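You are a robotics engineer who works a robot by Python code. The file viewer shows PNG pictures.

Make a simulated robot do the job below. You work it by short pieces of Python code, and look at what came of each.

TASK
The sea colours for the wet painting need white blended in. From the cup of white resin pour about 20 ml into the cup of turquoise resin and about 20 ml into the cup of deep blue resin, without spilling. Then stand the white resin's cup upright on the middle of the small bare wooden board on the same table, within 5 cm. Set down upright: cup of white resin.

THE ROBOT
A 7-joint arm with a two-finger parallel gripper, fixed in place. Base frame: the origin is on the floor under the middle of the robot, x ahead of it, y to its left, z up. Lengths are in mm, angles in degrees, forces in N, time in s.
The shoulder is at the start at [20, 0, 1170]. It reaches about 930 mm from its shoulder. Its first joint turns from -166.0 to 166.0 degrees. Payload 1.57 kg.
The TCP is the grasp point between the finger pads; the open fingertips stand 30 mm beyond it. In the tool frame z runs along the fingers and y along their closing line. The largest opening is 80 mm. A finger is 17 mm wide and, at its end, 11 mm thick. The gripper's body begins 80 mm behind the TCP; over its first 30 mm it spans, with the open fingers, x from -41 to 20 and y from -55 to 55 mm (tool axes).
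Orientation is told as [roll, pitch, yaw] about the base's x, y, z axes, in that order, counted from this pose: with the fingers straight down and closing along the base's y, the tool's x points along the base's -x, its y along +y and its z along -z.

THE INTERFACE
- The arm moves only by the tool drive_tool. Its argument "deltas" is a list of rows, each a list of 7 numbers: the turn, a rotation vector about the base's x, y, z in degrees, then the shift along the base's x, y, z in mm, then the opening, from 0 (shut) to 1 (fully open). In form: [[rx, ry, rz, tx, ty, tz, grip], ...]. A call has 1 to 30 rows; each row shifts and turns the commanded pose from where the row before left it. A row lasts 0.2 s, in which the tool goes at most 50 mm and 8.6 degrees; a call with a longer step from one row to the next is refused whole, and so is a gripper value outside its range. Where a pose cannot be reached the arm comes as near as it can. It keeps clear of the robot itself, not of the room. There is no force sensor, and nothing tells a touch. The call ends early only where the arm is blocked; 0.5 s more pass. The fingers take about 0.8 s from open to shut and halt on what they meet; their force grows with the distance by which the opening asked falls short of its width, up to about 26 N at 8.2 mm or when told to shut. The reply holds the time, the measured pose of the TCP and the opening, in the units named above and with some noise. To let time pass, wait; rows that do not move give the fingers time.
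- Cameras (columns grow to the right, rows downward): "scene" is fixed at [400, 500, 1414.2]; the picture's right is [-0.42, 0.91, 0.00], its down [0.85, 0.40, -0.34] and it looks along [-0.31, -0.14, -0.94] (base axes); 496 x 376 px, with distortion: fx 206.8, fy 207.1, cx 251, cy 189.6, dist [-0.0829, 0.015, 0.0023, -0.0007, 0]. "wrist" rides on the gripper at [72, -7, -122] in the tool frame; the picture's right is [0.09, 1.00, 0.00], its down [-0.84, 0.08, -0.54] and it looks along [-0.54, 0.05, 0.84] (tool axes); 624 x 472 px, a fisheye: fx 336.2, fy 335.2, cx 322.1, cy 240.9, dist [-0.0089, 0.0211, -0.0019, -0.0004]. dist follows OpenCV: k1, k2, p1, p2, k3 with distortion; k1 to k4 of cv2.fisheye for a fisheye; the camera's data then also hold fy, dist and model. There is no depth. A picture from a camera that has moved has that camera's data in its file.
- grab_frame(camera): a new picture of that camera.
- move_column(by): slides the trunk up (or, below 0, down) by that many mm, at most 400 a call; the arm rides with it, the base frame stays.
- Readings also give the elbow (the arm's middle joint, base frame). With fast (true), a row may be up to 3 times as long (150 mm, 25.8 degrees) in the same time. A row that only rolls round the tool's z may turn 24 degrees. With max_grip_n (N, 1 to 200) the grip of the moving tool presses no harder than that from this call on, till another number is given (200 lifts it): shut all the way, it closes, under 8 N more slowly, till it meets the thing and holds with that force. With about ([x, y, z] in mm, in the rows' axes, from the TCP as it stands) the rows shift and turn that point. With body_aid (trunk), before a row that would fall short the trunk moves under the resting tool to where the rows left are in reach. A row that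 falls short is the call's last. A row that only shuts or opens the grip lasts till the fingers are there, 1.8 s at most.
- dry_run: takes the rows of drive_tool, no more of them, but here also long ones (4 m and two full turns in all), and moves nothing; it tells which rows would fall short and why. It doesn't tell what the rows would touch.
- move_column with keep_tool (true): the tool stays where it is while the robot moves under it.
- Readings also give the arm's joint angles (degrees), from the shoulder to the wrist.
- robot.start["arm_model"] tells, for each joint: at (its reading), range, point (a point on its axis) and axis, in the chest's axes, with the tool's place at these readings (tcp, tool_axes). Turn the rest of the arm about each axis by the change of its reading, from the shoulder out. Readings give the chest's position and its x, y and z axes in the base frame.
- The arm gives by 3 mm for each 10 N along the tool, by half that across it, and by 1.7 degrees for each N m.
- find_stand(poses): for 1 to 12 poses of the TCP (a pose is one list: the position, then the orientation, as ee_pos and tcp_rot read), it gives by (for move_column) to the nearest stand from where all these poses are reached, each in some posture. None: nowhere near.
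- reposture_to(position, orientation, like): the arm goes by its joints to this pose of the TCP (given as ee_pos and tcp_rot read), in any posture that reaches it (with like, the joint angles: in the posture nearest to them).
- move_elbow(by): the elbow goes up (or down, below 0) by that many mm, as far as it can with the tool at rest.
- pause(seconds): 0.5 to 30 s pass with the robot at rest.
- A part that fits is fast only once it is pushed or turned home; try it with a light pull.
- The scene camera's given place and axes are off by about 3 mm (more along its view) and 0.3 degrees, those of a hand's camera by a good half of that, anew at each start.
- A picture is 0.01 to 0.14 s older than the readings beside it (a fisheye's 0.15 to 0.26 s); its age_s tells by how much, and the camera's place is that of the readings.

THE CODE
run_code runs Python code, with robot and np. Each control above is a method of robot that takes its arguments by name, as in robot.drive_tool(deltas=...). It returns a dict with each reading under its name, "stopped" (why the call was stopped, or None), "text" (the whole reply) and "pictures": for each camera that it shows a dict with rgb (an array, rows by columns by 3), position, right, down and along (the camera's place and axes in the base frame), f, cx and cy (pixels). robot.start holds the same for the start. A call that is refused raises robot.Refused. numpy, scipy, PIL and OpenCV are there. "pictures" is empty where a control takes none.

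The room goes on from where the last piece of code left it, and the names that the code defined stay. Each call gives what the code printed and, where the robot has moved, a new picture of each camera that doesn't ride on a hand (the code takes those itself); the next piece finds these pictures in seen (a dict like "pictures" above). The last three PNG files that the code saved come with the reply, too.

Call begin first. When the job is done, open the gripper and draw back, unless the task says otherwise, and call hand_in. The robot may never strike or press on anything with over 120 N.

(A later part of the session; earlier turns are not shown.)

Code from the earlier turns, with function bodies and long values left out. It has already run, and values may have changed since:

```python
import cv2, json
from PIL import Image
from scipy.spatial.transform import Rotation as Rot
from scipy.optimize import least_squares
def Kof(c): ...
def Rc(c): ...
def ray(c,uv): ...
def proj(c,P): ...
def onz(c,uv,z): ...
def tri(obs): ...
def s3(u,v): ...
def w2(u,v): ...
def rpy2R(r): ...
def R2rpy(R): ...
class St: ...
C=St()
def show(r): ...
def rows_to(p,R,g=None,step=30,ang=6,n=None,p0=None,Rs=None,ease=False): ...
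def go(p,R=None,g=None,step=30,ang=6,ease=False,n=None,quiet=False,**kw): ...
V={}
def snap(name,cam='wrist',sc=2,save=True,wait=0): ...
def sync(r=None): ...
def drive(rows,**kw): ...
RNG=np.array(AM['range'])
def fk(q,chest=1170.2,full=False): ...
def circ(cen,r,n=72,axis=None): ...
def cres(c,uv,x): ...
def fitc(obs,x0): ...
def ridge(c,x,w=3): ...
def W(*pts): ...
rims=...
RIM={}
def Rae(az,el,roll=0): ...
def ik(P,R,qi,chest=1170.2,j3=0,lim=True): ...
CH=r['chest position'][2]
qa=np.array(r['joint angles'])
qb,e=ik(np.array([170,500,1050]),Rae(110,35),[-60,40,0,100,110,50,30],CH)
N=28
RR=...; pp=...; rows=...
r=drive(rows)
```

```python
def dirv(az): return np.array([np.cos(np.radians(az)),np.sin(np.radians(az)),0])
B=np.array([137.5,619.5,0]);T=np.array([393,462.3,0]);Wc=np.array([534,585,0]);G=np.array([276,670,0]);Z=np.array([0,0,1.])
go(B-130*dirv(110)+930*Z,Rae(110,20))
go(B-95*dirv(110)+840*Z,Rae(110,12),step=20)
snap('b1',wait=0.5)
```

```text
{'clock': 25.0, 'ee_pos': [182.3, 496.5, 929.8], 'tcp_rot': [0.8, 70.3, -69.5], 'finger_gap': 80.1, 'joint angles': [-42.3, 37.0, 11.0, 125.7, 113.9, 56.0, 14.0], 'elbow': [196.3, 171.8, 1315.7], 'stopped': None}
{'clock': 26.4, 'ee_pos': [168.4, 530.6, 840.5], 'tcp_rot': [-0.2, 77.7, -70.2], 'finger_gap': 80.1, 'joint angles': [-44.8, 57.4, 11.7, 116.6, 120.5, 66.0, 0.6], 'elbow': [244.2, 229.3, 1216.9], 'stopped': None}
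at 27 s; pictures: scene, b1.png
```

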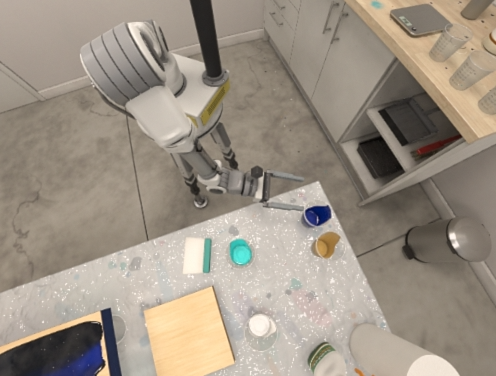

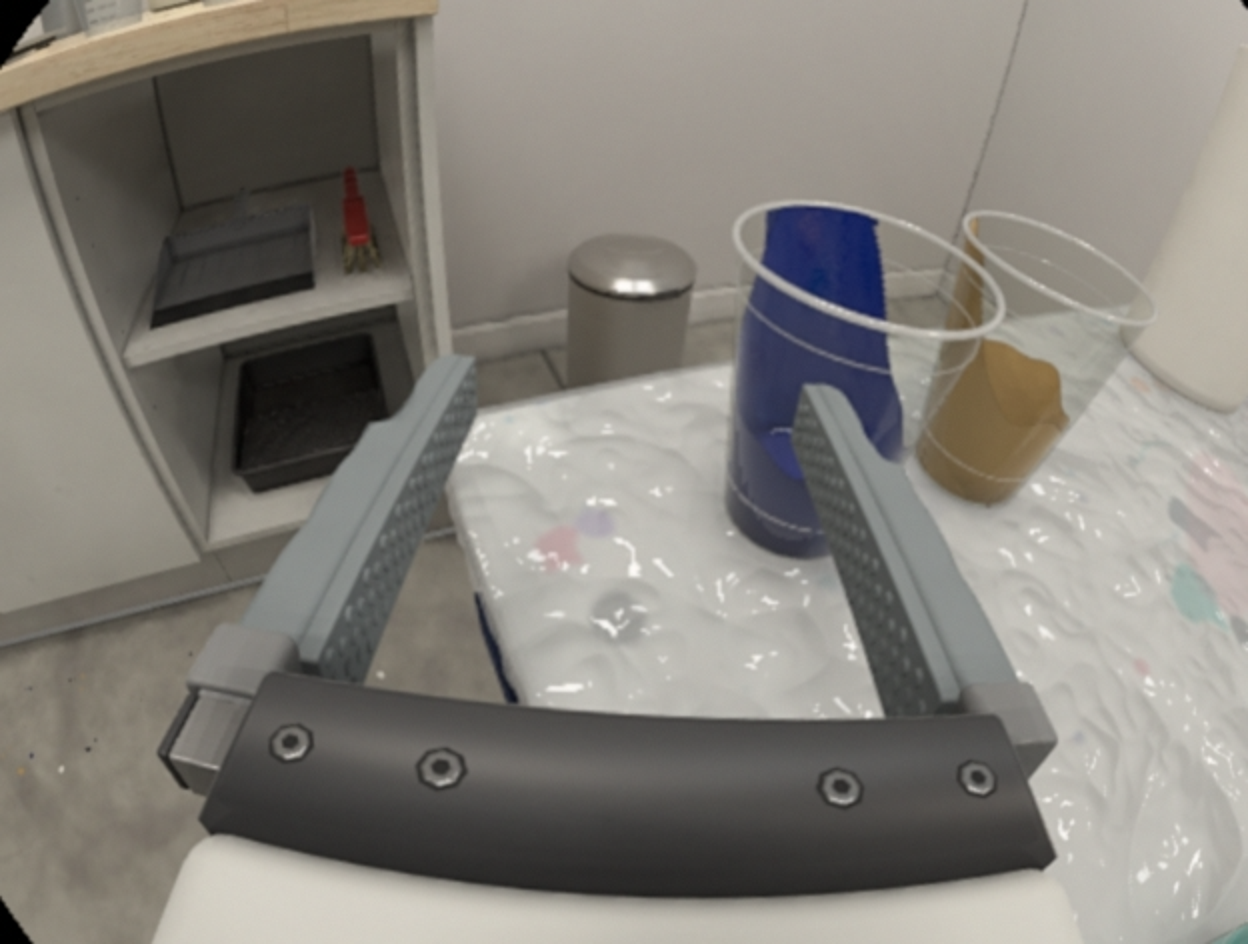

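```python
snap('b2',wait=1.0); snap('s1','scene',sc=3)
def fit1(name,pts,x0,z=None,r=None,w=3,it=2):
    c=V[name]
    def full(y): 
        y=list(y); return np.array([y[0],y[1], z if z is not None else y[2], r if r is not None else y[-1]])
    y=[x0[0],x0[1]]+([] if z is not None else [x0[2]])+([] if r is not None else [x0[3]])
    uv=np.array(pts) if pts is not None else ridge(c,full(y),w)
    for i in range(it+1):
        y=least_squares(lambda y:cres(c,uv,full(y)),y,loss='soft_l1',f_scale=0.5).x
        if i<it: uv=ridge(c,full(y),w)
    return full(y),len(uv),float(np.median(np.abs(cres(c,uv,full(y)))))
print(fit1('b2',W((735,235),(1002,305),(800,203),(935,335),(820,305),(920,228)),[190,620,865,39],r=39.1))
print(fit1('b2',W((735,235),(1002,305),(800,203),(935,335),(820,305),(920,228)),[190,620,865,39],z=864.5))
print(fit1('b2',W((966,220),(1152,312),(1050,225),(1060,295)),[276,670,865,39],r=39.1))
print(fit1('w7',None,[137,619,865,39],r=39.1))
print(onz(V['s1'],[318,216],865))
```

```text
(array([203.3, 610.9, 863.8,  39.1]), 120, 0.20101267378988896)
(array([203.3, 609.3, 864.5,  38.7]), 120, 0.20101292332622672)
(array([273.4, 671.2, 864. ,  39.1]), 105, 0.17384952109929588)
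(array([136.4, 618.9, 865. ,  39.1]), 113, 0.19499002020009953)
[211.  613.2 865. ]
at 28 s; pictures: scene, b2.png, s1.png
```

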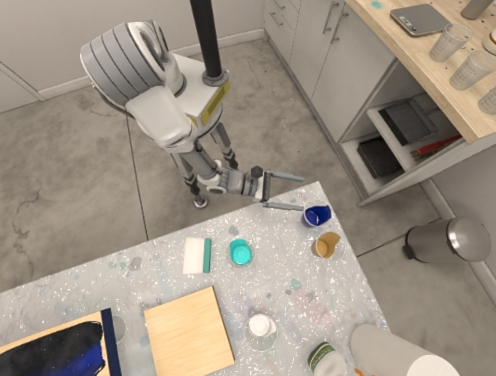

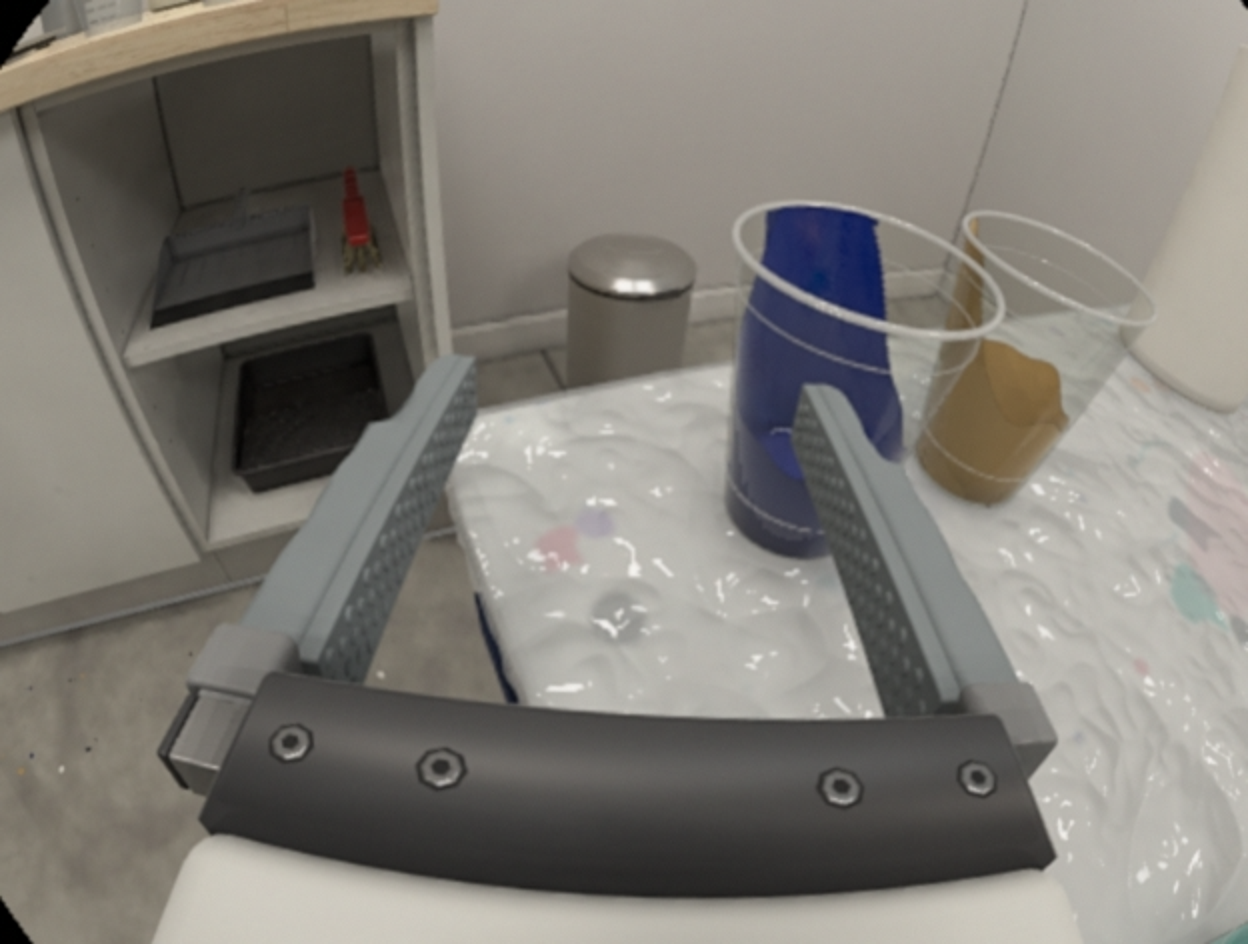

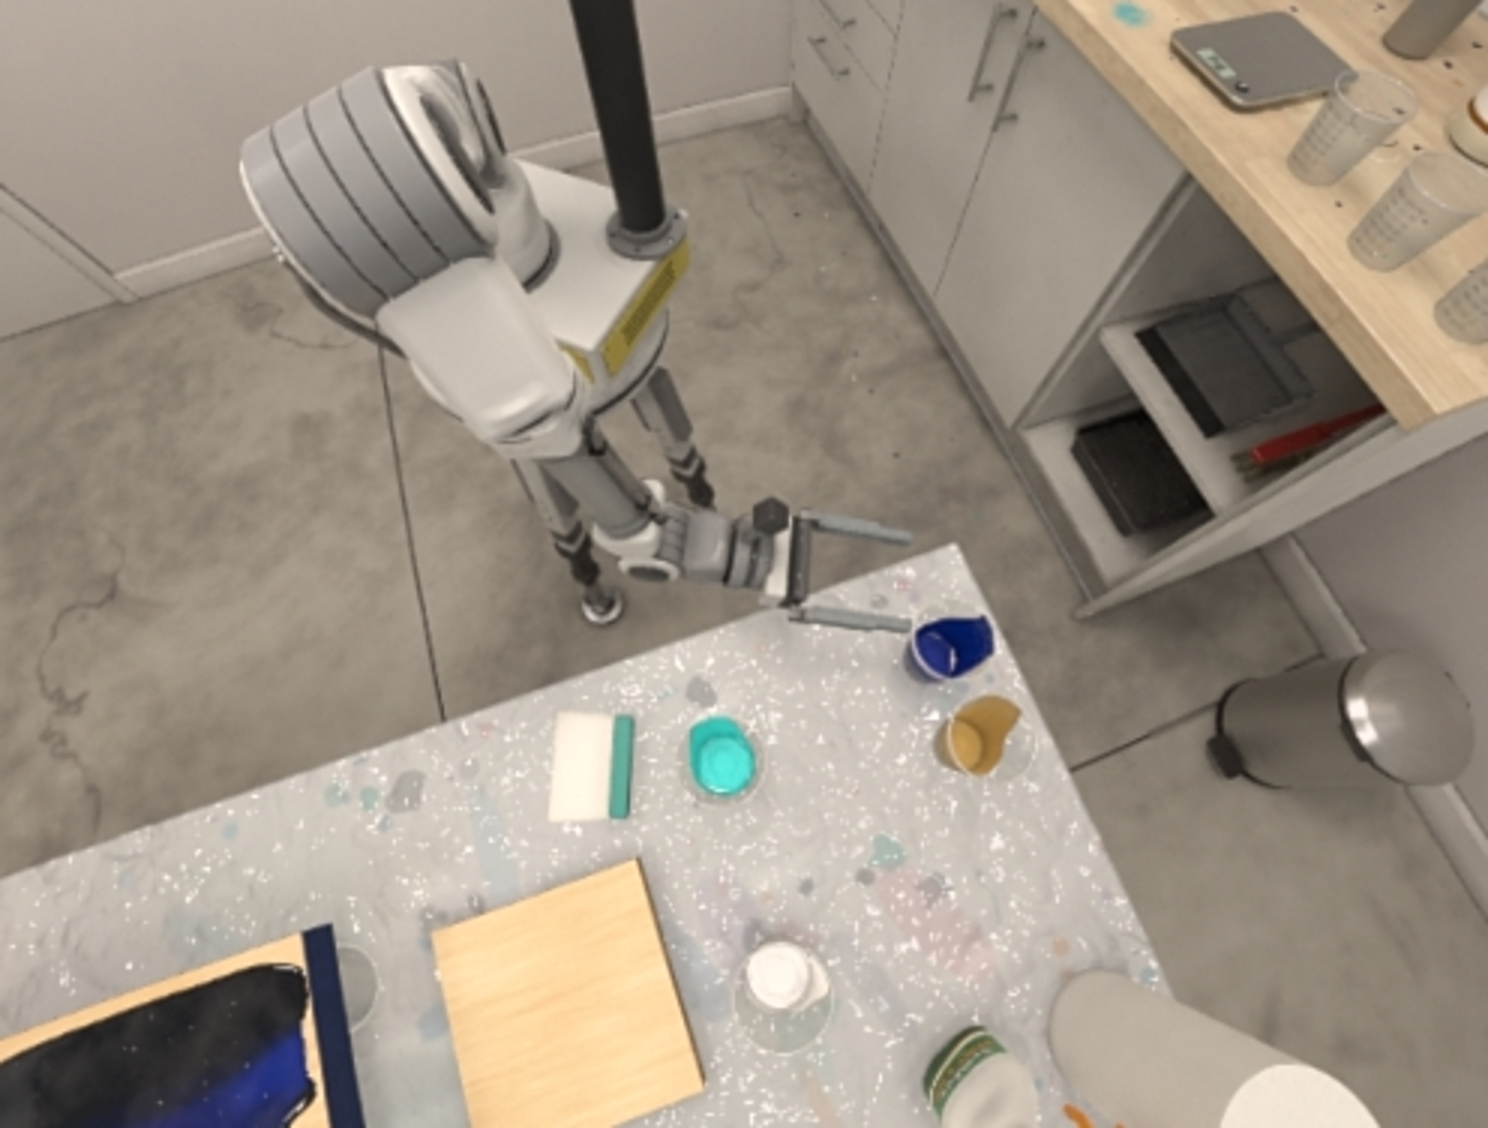

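```python
B0=B.copy(); B1=np.array([203.3,610.3,0]); B=B1.copy()
go(C.p-40*dirv(110),step=15)
go(B-125*dirv(110)+840*Z,Rae(110,12),step=20)
snap('b3',wait=0.5)
print(fit1('b3',None,[203,610,864,39],r=39.1,w=5))
```

```text
{'clock': 28.9, 'ee_pos': [183.8, 493.8, 839.5], 'tcp_rot': [0.1, 77.7, -70.1], 'finger_gap': 80.1, 'joint angles': [-41.1, 56.3, 9.8, 120.7, 116.7, 68.9, -0.7], 'elbow': [257.0, 213.3, 1222.2], 'stopped': None}
{'clock': 30.1, 'ee_pos': [246.2, 491.8, 838.7], 'tcp_rot': [-0.4, 77.6, -70.4], 'finger_gap': 80.1, 'joint angles': [-37.0, 57.6, 7.4, 112.5, 108.2, 68.4, 7.8], 'elbow': [276.3, 199.6, 1215.4], 'stopped': None}
(array([204.4, 611. , 864.6,  39.1]), 120, 0.19973188705624959)
at 31 s; pictures: scene, b3.png
```

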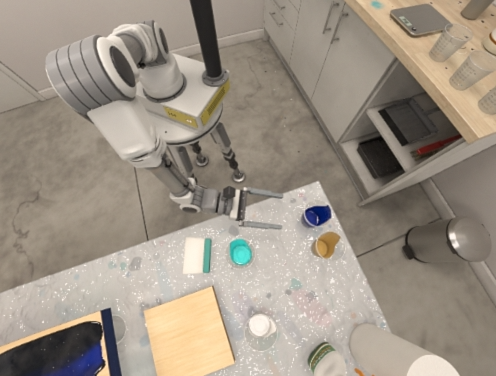

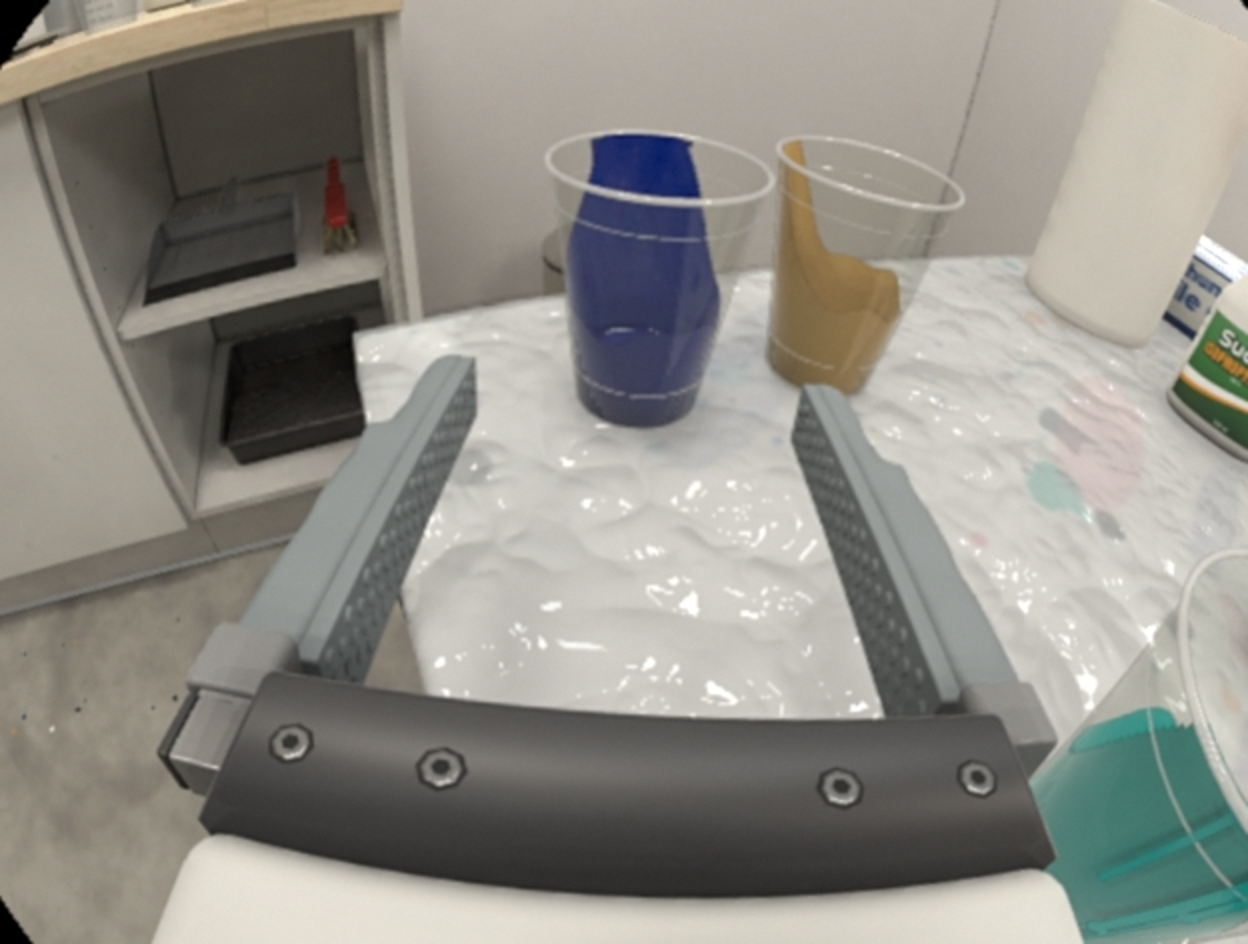

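```python
RAW={k:dict(v) for k,v in V.items()}
OB=[]
def addob(n,k,x0,w=3):
    x,nn,e=fit1(n,None,x0,r=39.1,w=w); uv=ridge(V[n],x,2); 
    uv=uv[np.abs(cres(V[n],uv,x))<0.8]; OB.append((n,k,uv)); print(n,k,x,len(uv),round(e,2))
for k,(obs,_) in rims.items():
    for n in obs:
        if k=='white' and n in('w4','w1'): continue
        addob(n,k,RIM[k])
addob('w7','blue',RIM['blue']); addob('b2','blue2',[203.3,610.9,863.8,39.1]); addob('b3','blue2',[204.4,611,864.6,39.1]); addob('b2','gold',[273.4,671.2,864,39.1]); addob('b3','gold',[274,671,864.5,39.1]); addob('w7','gold',[274,671,864.5,39.1])
def corr(c,m):
    c=dict(c); R=Rc(c); c['position']=c['position']+R@m[:3]; R2=R@Rot.from_rotvec(m[3:6],degrees=True).as_matrix()
    c['right'],c['down'],c['along']=R2.T; return c
keys=['turq','white','blue','gold','blue2']
def f(y):
    m=y[:6]; out=[m[:3]/2*0.3,m[3:]/0.2*0.3]
    for n,k,uv in OB:
        i=keys.index(k); out.append(cres(corr(RAW[n],m),uv,np.r_[y[8+2*i:10+2*i],y[6],y[7]])/np.sqrt(len(uv))*1.5)
    return np.concatenate(out)
y0=np.r_[np.zeros(6),864.5,39.1,393,462,534,585,137,619,275,670,204,611]
s=least_squares(f,y0); np.set_printoptions(precision=2); print(s.x, s.cost, 0.5*(f(y0)**2).sum())
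```

```text
w1 turq [391.8 461.2 868.2  39.1] 92 0.2
w2 turq [392.8 461.6 863.5  39.1] 102 0.2
w3 turq [392.7 462.4 863.7  39.1] 112 0.2
w4 turq [392.3 462.1 866.3  39.1] 102 0.18
w2 white [536.5 585.4 863.3  39.1] 61 0.37
w3 white [535.8 585.7 864.2  39.1] 79 0.37
w0 blue [137.9 616.6 865.2  39.1] 105 0.17
w5 blue [137.6 619.9 864.8  39.1] 105 0.19
w6 blue [137.  618.2 866.1  39.1] 66 0.17
w1 gold [276.  666.7 870.6  39.1] 55 0.23
w4 gold [276.1 670.7 865.4  39.1] 79 0.01
w0 gold [273.2 666.3 868.5  39.1] 40 0.21
w7 blue [136.4 619.  865.   39.1] 111 0.19
b2 blue2 [203.3 610.9 863.9  39.1] 120 0.2
b3 blue2 [204.4 611.  864.6  39.1] 120 0.2
b2 gold [273.4 671.3 864.   39.1] 105 0.18
b3 gold [274.2 670.2 864.9  39.1] 120 0.19
w7 gold [272.3 667.8 869.5  39.1] 21 0.23
[ -1.16  -0.88  -1.97  -0.15   0.25   0.01 865.58  39.27 391.88 461.97 534.81 585.56 136.75 619.19 274.43 671.24 203.61 610.41] 6.760079561025761 15.867738684048954
at 31 s; pictures: none, as the robot has not moved
```

```python
MC=s.x[:6].copy(); ZR=s.x[6]; RR_=s.x[7]
for k in RAW:
    if RAW[k]['model']=='fisheye': V[k]=corr(RAW[k],MC)
def snap(name,cam='wrist',sc=2,save=True,wait=0,avg=1):
    if wait: robot.pause(seconds=wait)
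    cs=[];rs=[]
    for i in range(avg):
        r=robot.grab_frame(camera=cam); cs.append(r['pictures'][cam]); rs.append(r)
    c=dict(cs[-1])
    if avg>1:
        c['rgb']=np.clip(np.mean([a['rgb'] for a in cs],0)+.5,0,255).astype(np.uint8)
        for k in ('position','right','down','along'): c[k]=np.mean([a[k] for a in cs],0)
    RAW[name]=c
    if cam=='wrist': c=corr(c,MC)
    V[name]=c
    if save: Image.fromarray(c['rgb']).resize((c['rgb'].shape[1]*sc,c['rgb'].shape[0]*sc),Image.BICUBIC).save(name+'.png')
    return c
def crop(name,box,sc=6,curves=(),out=None,gain=None,ret=False):
    c=V[name]; x0,y0,x1,y1=box; im=c['rgb'][y0:y1,x0:x1].astype(np.float32)
    if gain: im=np.clip((im-gain[0])*255/(gain[1]-gain[0]),0,255)
    im=np.clip(cv2.resize(im,None,fx=sc,fy=sc,interpolation=cv2.INTER_CUBIC),0,255).astype(np.uint8).copy()
    for P,col in curves:
        q=(proj(c,P)-[x0,y0]+.5)*sc-.5
        for a in q: cv2.circle(im,(int(round(a[0])),int(round(a[1]))),1,col,-1)
    if ret: return im
    Image.fromarray(im).save(out or name+'_c.png')
def cp(box,sc,*pts): return np.array([[(u+.5)/sc-.5+box[0],(v+.5)/sc-.5+box[1]] for u,v in pts])
snap('b4',save=False,avg=4)
xb,_,_=fit1('b4',None,[203.6,610.4,865.5,39.2],r=39.2); print(xb)
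crop('b4',(260,55,400,225),7,[(circ(xb[:3],xb[3]),(255,0,0)),(circ([xb[0],xb[1],765],25),(0,255,0))],gain=(0,200))
```

```text
[204.18 610.95 865.72  39.2 ]
at 31 s; pictures: b4_c.png
```

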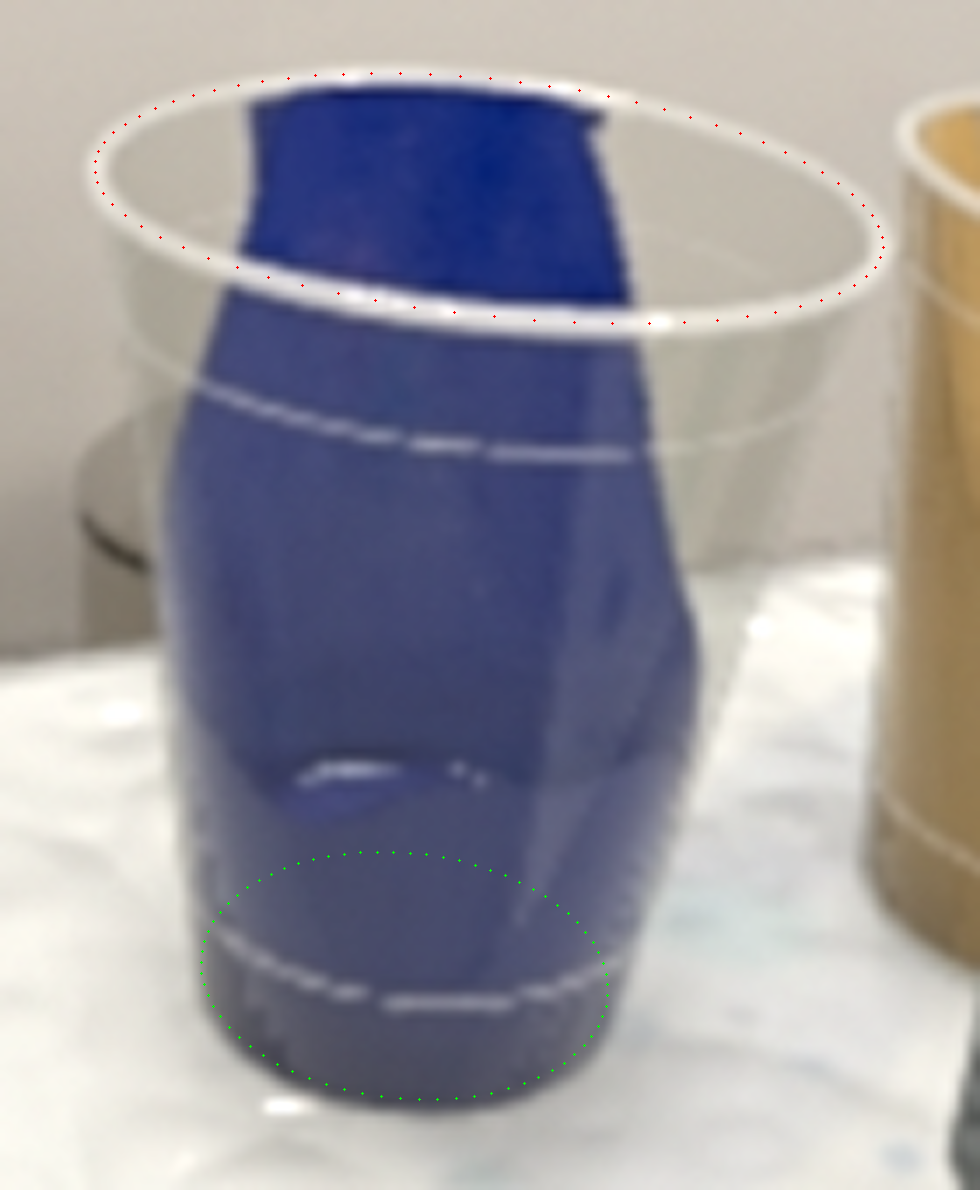

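```python
box=(260,55,400,225)
def fitzr(name,uv,xy,z0,r0,rfun=None):
    if rfun is None:
        y=least_squares(lambda y:cres(V[name],uv,np.r_[xy[:2],y]),[z0,r0]); return y.x,np.abs(y.fun).mean()
    y=least_squares(lambda y:cres(V[name],uv,np.r_[xy[:2],y[0],rfun(y[0])]),[z0]); return np.r_[y.x,rfun(y.x[0])],np.abs(y.fun).mean()
print('upper ring',fitzr('b4',cp(box,7,(130,345),(215,392),(310,422),(445,445),(560,455),(720,440),(800,412),(690,238),(770,275)),xb,850,36))
print('lower ring',fitzr('b4',cp(box,7,(225,935),(280,972),(350,993),(440,1003),(540,992),(610,963)),xb,780,28))
print('base',fitzr('b4',cp(box,7,(207,1010),(250,1060),(330,1095),(430,1108),(520,1095),(580,1065),(612,1020)),xb,764,25))
def silh(name,uv,xy):
    c=V[name]; d=ray(c,uv); o=c['position']; out=[]
    for a in d:
        t=((xy[:2]-o[:2])@a[:2])/(a[:2]@a[:2]); P=o+t*a; out.append((P[2],np.hypot(*(P[:2]-xy[:2]))))
    return np.array(out)
print(silh('b4',cp(box,7,(110,250),(135,430),(156,620),(172,760),(186,900),(858,320),(820,430),(770,585),(738,680),(690,820),(650,920)),xb))
crop('w5',(335,100,455,215),8,gain=(0,255))
```

```text
upper ring (array([852.05,  37.49]), np.float64(0.24912496871336196))
lower ring (array([781.96,  28.69]), np.float64(0.13687369721210071))
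base (array([764.54,  26.13]), np.float64(0.1577614582372149))
[[856.62  37.4 ]
 [836.09  34.3 ]
 [812.78  31.45]
 [794.21  29.18]
 [774.17  27.03]
 [857.87  38.18]
 [844.9   36.56]
 [825.74  34.55]
 [813.28  33.12]
 [793.75  30.81]
 [778.61  28.4 ]]
at 31 s; pictures: w5_c.png
```

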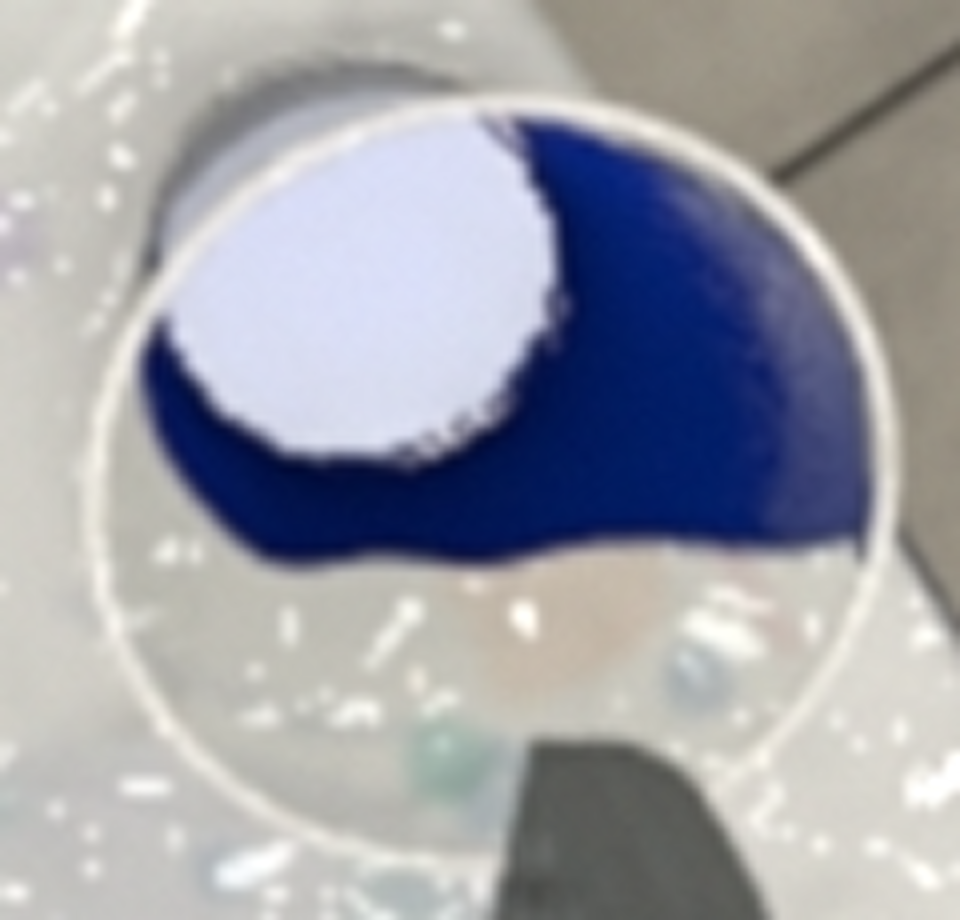

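```python
ZT=764.5
rout=lambda z:26.2+(z-ZT)*0.125
rin=lambda z:rout(z)-0.7
x5,_,_=fit1('w5',None,[136.75,619.2,865.6,39.2],z=865.6); print(x5)
uv=cp((335,100),8,(168,325),(215,405),(290,455),(370,463),(450,452),(520,400),(560,320),(556,230),(520,140),(165,215),(215,145),(300,100),(380,85))
print(fitzr('w5',uv,x5,785,28), fitzr('w5',uv,x5,785,28,rin))
print('b4 far meniscus',fitzr('b4',cp(box,7,(305,778),(350,768),(390,769),(458,770),(480,779)),xb,785,28,rin))
go(B-70*dirv(110)+900*Z,Rae(110,25),step=20)
snap('b5',wait=0.5,avg=3)
print(fit1('b5',None,[204,611,865.6,39],r=39.2,w=5))
```

```text
[136.59 619.92 865.6   39.26]
(array([781.56,  25.3 ]), np.float64(0.6166569143429238)) (array([776.32,  26.98]), np.float64(1.510817313329368))
b4 far meniscus (array([776.94,  27.06]), np.float64(0.2423696110434035))
{'clock': 32.0, 'ee_pos': [227.3, 545.2, 900.2], 'tcp_rot': [0.4, 64.9, -70.0], 'finger_gap': 80.1, 'joint angles': [-46.2, 43.7, 7.3, 111.6, 107.3, 49.7, 24.3], 'elbow': [206.6, 198.8, 1286.3], 'stopped': None}
(array([203.68, 610.84, 864.83,  39.2 ]), 116, 0.19467857395817)
at 33 s; pictures: scene, b5.png
```

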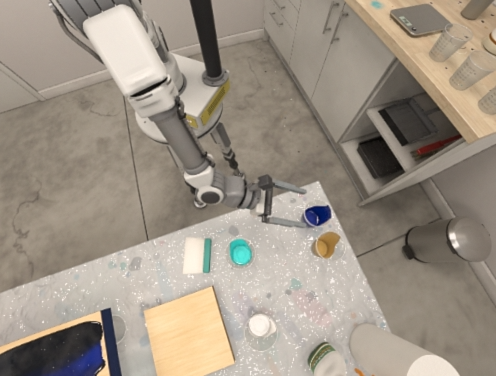

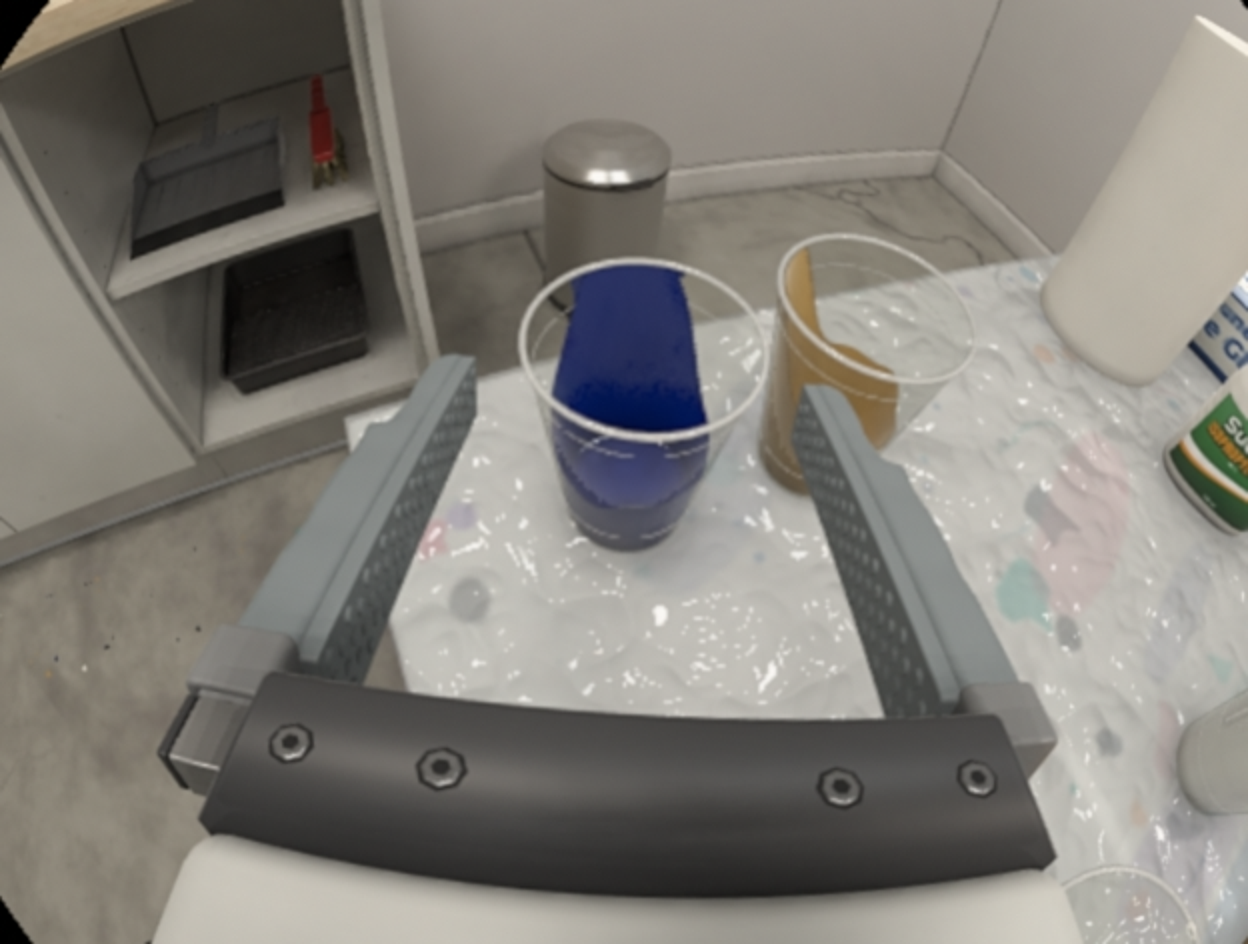

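```python
def meas(n=3):
    rs=[robot.grab_frame(camera='scene') for i in range(n)]
    if 'ee_pos' not in rs[0]: rs=[robot.pause(seconds=0.5) for i in range(n)]
    return np.mean([r['ee_pos'] for r in rs],0), Rot.from_matrix([rpy2R(r['tcp_rot']) for r in rs]).mean().as_matrix()
B=np.array([203.8,610.8,0])
go(B-100*dirv(95)+880*Z,Rae(95,15),step=20)
go(B-85*dirv(95)+815*Z,step=20)
pm,Rm=meas(); print(pm-C.p, Rot.from_matrix(Rm@C.R.T).as_rotvec(degrees=True))
snap('b6',avg=2); print(fit1('b6',None,[204,611,865.6,39],r=39.2,w=5))
```

```text
{'clock': 33.8, 'ee_pos': [212.7, 510.9, 878.8], 'tcp_rot': [-0.6, 74.9, -85.4], 'finger_gap': 80.1, 'joint angles': [-45.5, 47.5, 9.7, 125.9, 136.7, 64.9, -0.3], 'elbow': [215.8, 210.4, 1269.9], 'stopped': None}
{'clock': 35.0, 'ee_pos': [209.8, 525.5, 815.3], 'tcp_rot': [1.1, 75.1, -84.4], 'finger_gap': 80.1, 'joint angles': [-48.1, 58.6, 8.6, 119.4, 139.1, 68.6, -4.5], 'elbow': [231.5, 244.0, 1209.7], 'stopped': None}
[-1.41 -0.72  0.17] [ 0.12 -0.22 -0.27]
(array([202.5 , 611.83, 865.68,  39.2 ]), 120, 0.1907960195590369)
at 37 s; pictures: scene, b6.png
```

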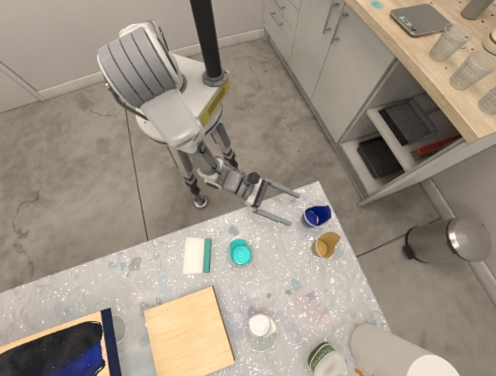

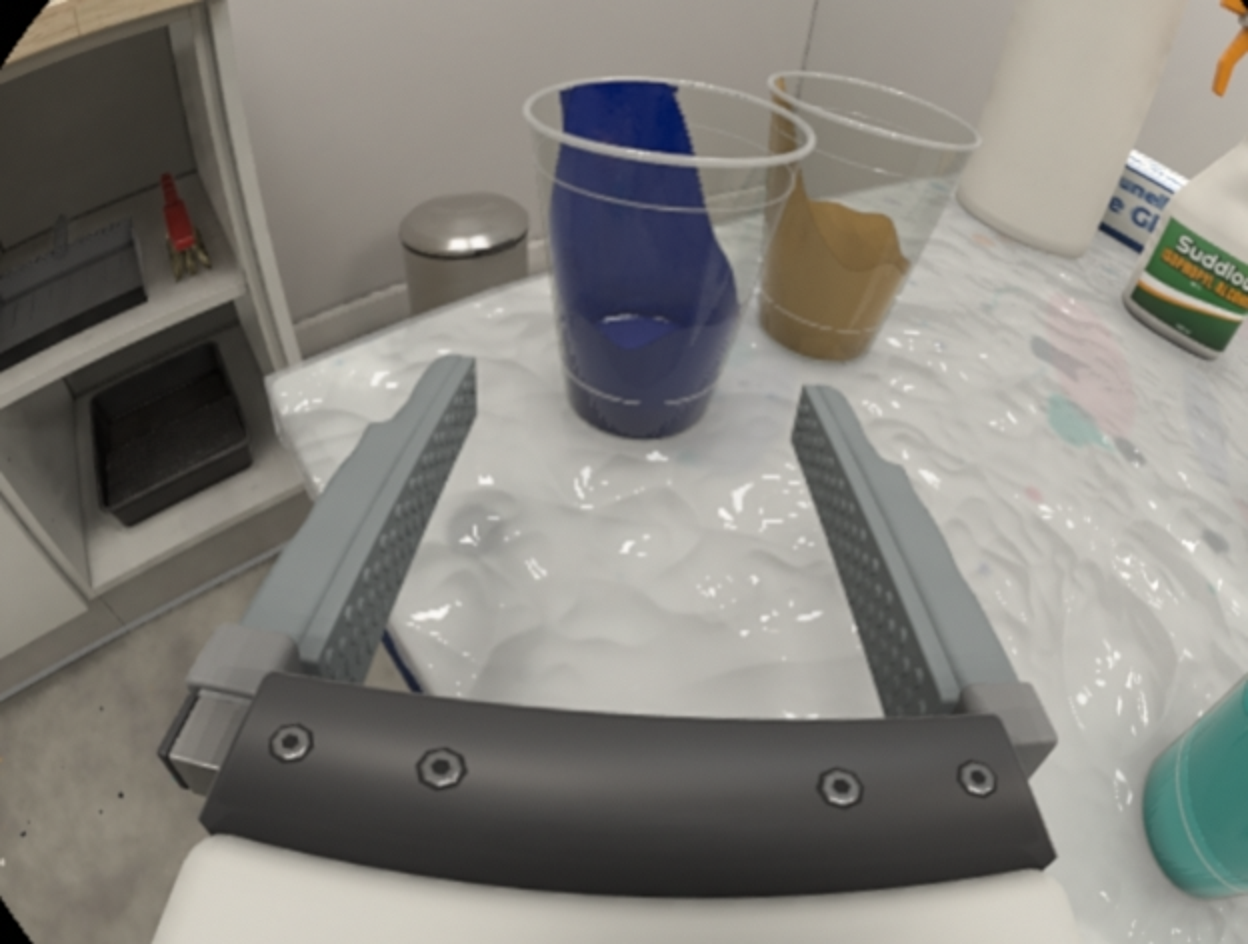

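```python
B=np.array([203.3,611.2,0])
go(B-12*dirv(95)+814*Z+[0.7,0,0],step=10,ease=True)
snap('b7',wait=0.5,avg=2); xb=fit1('b7',None,[203.3,611,865.6,39],r=39.2,w=5); print(xb)
pm,Rm=meas(2); print('cup in tool', Rm.T@(np.r_[xb[0][:2],811]-pm))
```

```text
{'clock': 39.1, 'ee_pos': [204.9, 598.5, 812.8], 'tcp_rot': [0.8, 75.1, -84.6], 'finger_gap': 80.1, 'joint angles': [-52.2, 61.3, 11.6, 107.8, 142.7, 59.9, -1.6], 'elbow': [216.7, 267.1, 1191.9], 'stopped': None}
(array([201.92, 611.39, 865.28,  39.2 ]), 116, 0.19686788512089598)
cup in tool [ 1.68 -1.92 13.3 ]
at 41 s; pictures: scene, b7.png
```

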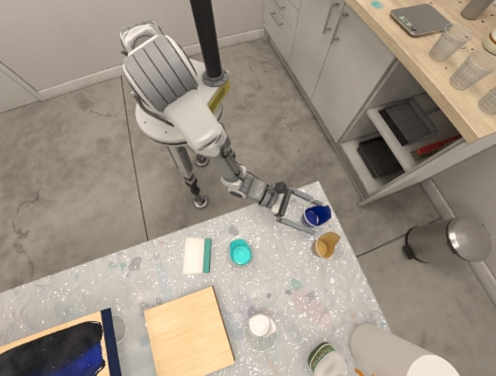

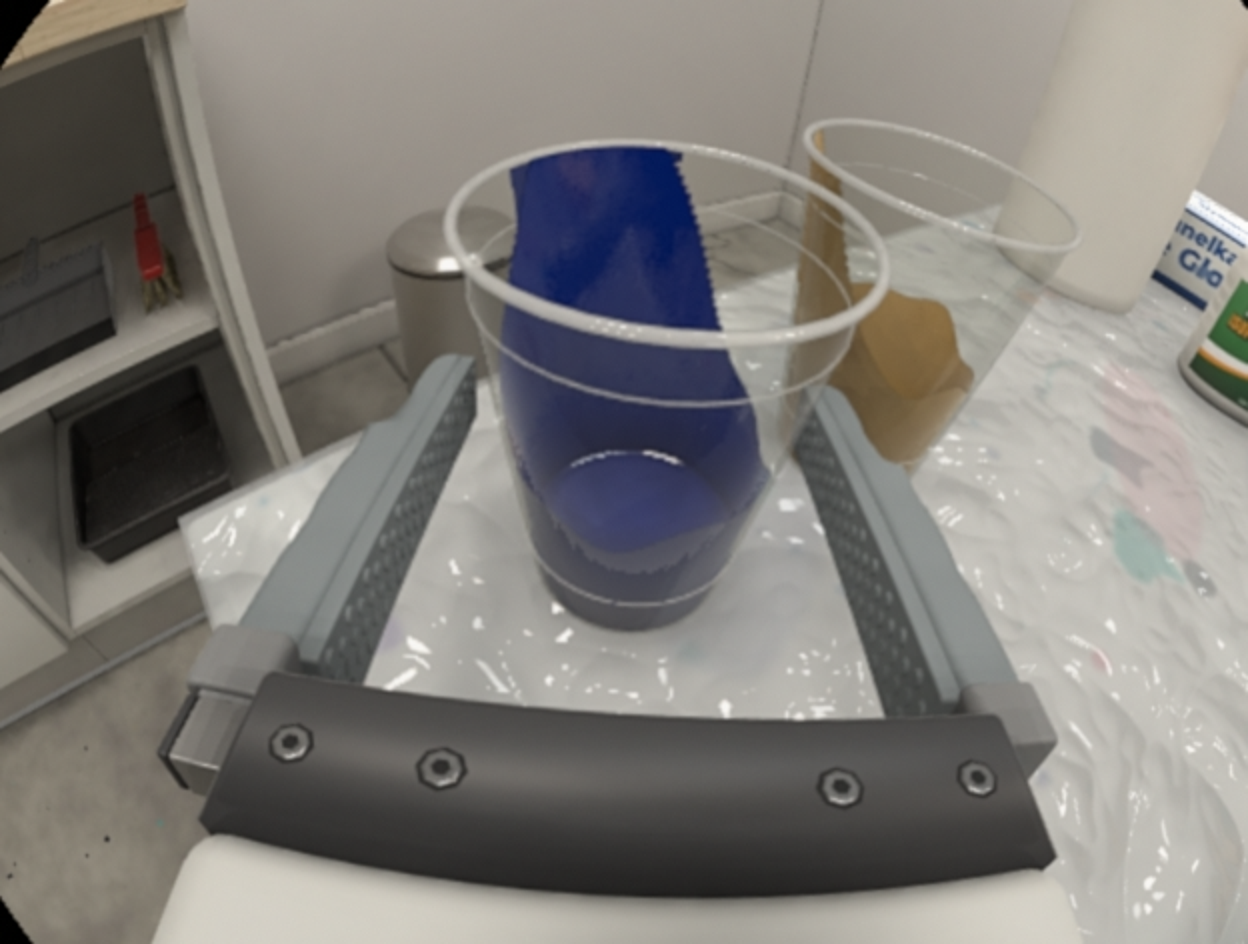

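```python
for y in(-40,40): print(proj(V['b7'],pm+Rm@np.array([8.5,y,30]))*2+.5, proj(V['b7'],pm+Rm@np.array([-8.5,y,30]))*2+.5)
x7,_,_=fit1('b7',None,[202,611.4,865.3,39.2],r=39.2)
print('blue far meniscus b7',fitzr('b7',np.array(W((562,472),(585,458),(610,453),(640,453),(665,459),(685,469))),x7,780,28,rin), fitzr('b7',np.array(W((562,472),(585,458),(610,453),(640,453),(665,459),(685,469),(548,505),(722,515))),x7,780,28))
go(C.p-1.5*C.R[:,1],quiet=True)
r=drive([[0,0,0,0,0,0,0]],max_grip_n=6); show(r)
r=robot.pause(seconds=1); show(r)
snap('b8',avg=2); print(fit1('b8',None,[202,611,865.6,39],r=39.2,w=5))
```

```text
[492.97 361.35] [493.71 421.25]
[809.63 388.69] [796.36 445.94]
blue far meniscus b7 (array([775.59,  26.89]), np.float64(0.3101024156374435)) (array([779.8 ,  23.28]), np.float64(0.7837013035435934))
{'clock': 42.5, 'ee_pos': [204.7, 599.3, 813.5], 'tcp_rot': [1.0, 75.1, -84.4], 'finger_gap': 64.4, 'joint angles': [-52.3, 61.3, 11.7, 107.9, 143.0, 59.9, -1.8], 'elbow': [215.9, 269.9, 1192.4], 'stopped': None}
{'clock': 43.5, 'ee_pos': [204.8, 599.3, 813.5], 'tcp_rot': [1.0, 75.1, -84.4], 'finger_gap': 64.3, 'joint angles': [-52.3, 61.3, 11.7, 107.9, 143.0, 59.9, -1.8], 'elbow': [215.9, 269.9, 1192.4], 'stopped': None}
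(array([200.57, 612.91, 865.88,  39.2 ]), 118, 0.30004867914767663)
at 44 s; pictures: scene, b8.png
```

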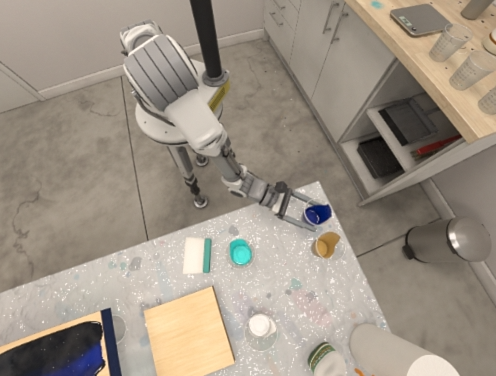

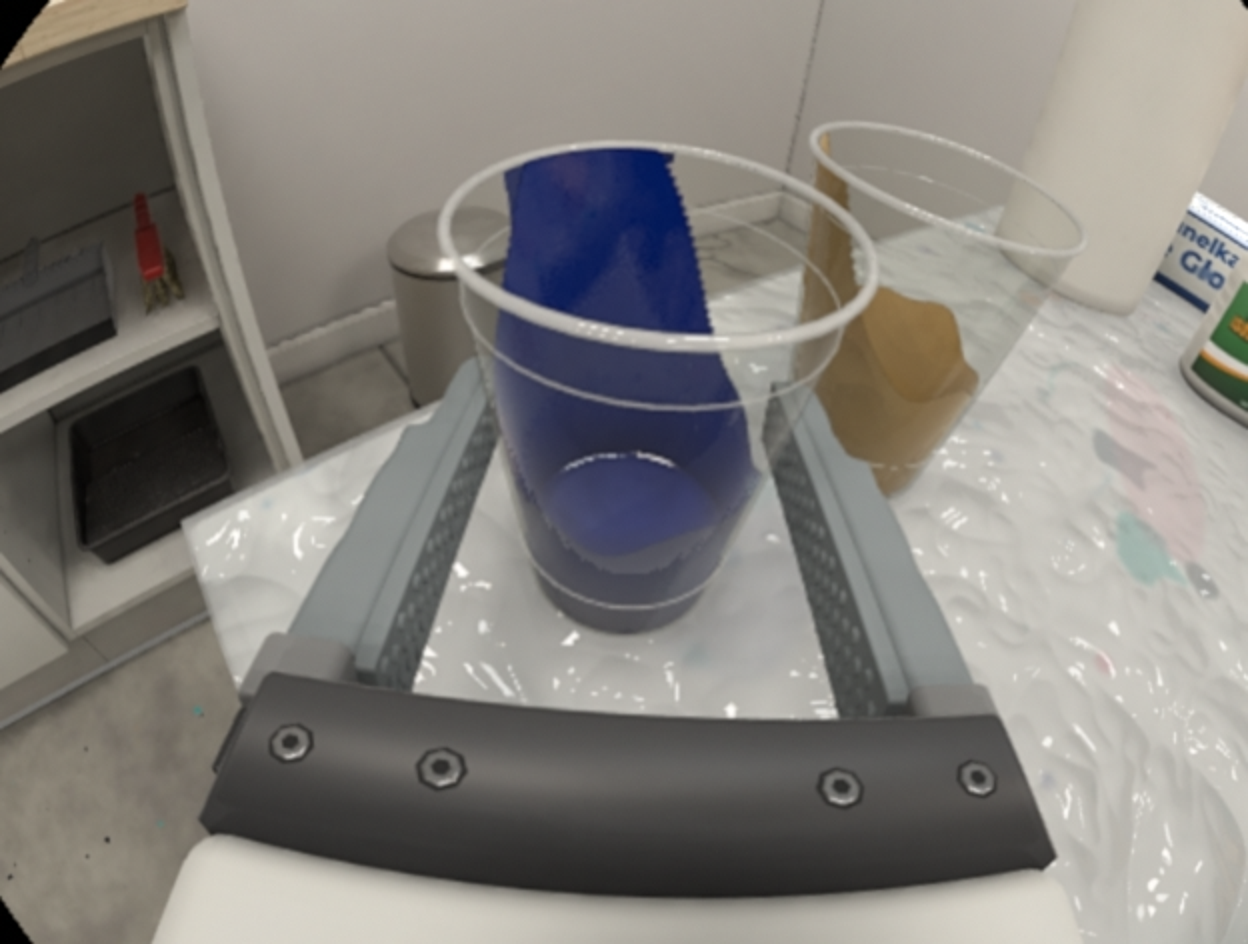

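```python
pg=C.p.copy()
go(pg+6*Z,n=4,ease=True)
snap('b9',wait=0.5); print(fit1('b9',None,[200.5,612.9,871.6,39],r=39.2,w=5))
go(pg+6*Z+[-33,4,0],n=8,ease=True)
go(pg+[-33,4,0],n=5,ease=True)
snap('b10',wait=0.5); print(fit1('b10',None,[167.5,617,865.6,39],r=39.2,w=5))
```

```text
{'clock': 44.6, 'ee_pos': [204.2, 600.1, 820.5], 'tcp_rot': [0.9, 75.1, -84.5], 'finger_gap': 64.2, 'joint angles': [-52.2, 60.4, 11.9, 108.4, 143.0, 59.5, -1.5], 'elbow': [214.8, 266.6, 1199.0], 'stopped': None}
(array([199.9 , 613.25, 870.72,  39.2 ]), 118, 0.401810107174973)
{'clock': 46.8, 'ee_pos': [171.0, 603.4, 818.4], 'tcp_rot': [0.9, 75.0, -84.4], 'finger_gap': 64.2, 'joint angles': [-55.6, 60.0, 12.5, 110.6, 148.0, 60.8, -4.3], 'elbow': [199.3, 275.9, 1199.9], 'stopped': None}
{'clock': 48.1, 'ee_pos': [171.0, 603.7, 813.8], 'tcp_rot': [0.9, 75.1, -84.4], 'finger_gap': 64.3, 'joint angles': [-55.7, 60.9, 12.5, 110.1, 147.9, 61.2, -4.6], 'elbow': [198.9, 279.9, 1190.9], 'stopped': None}
(array([167.5 , 616.78, 864.78,  39.2 ]), 120, 0.3998392926962501)
at 49 s; pictures: scene, b9.png, b10.png
```

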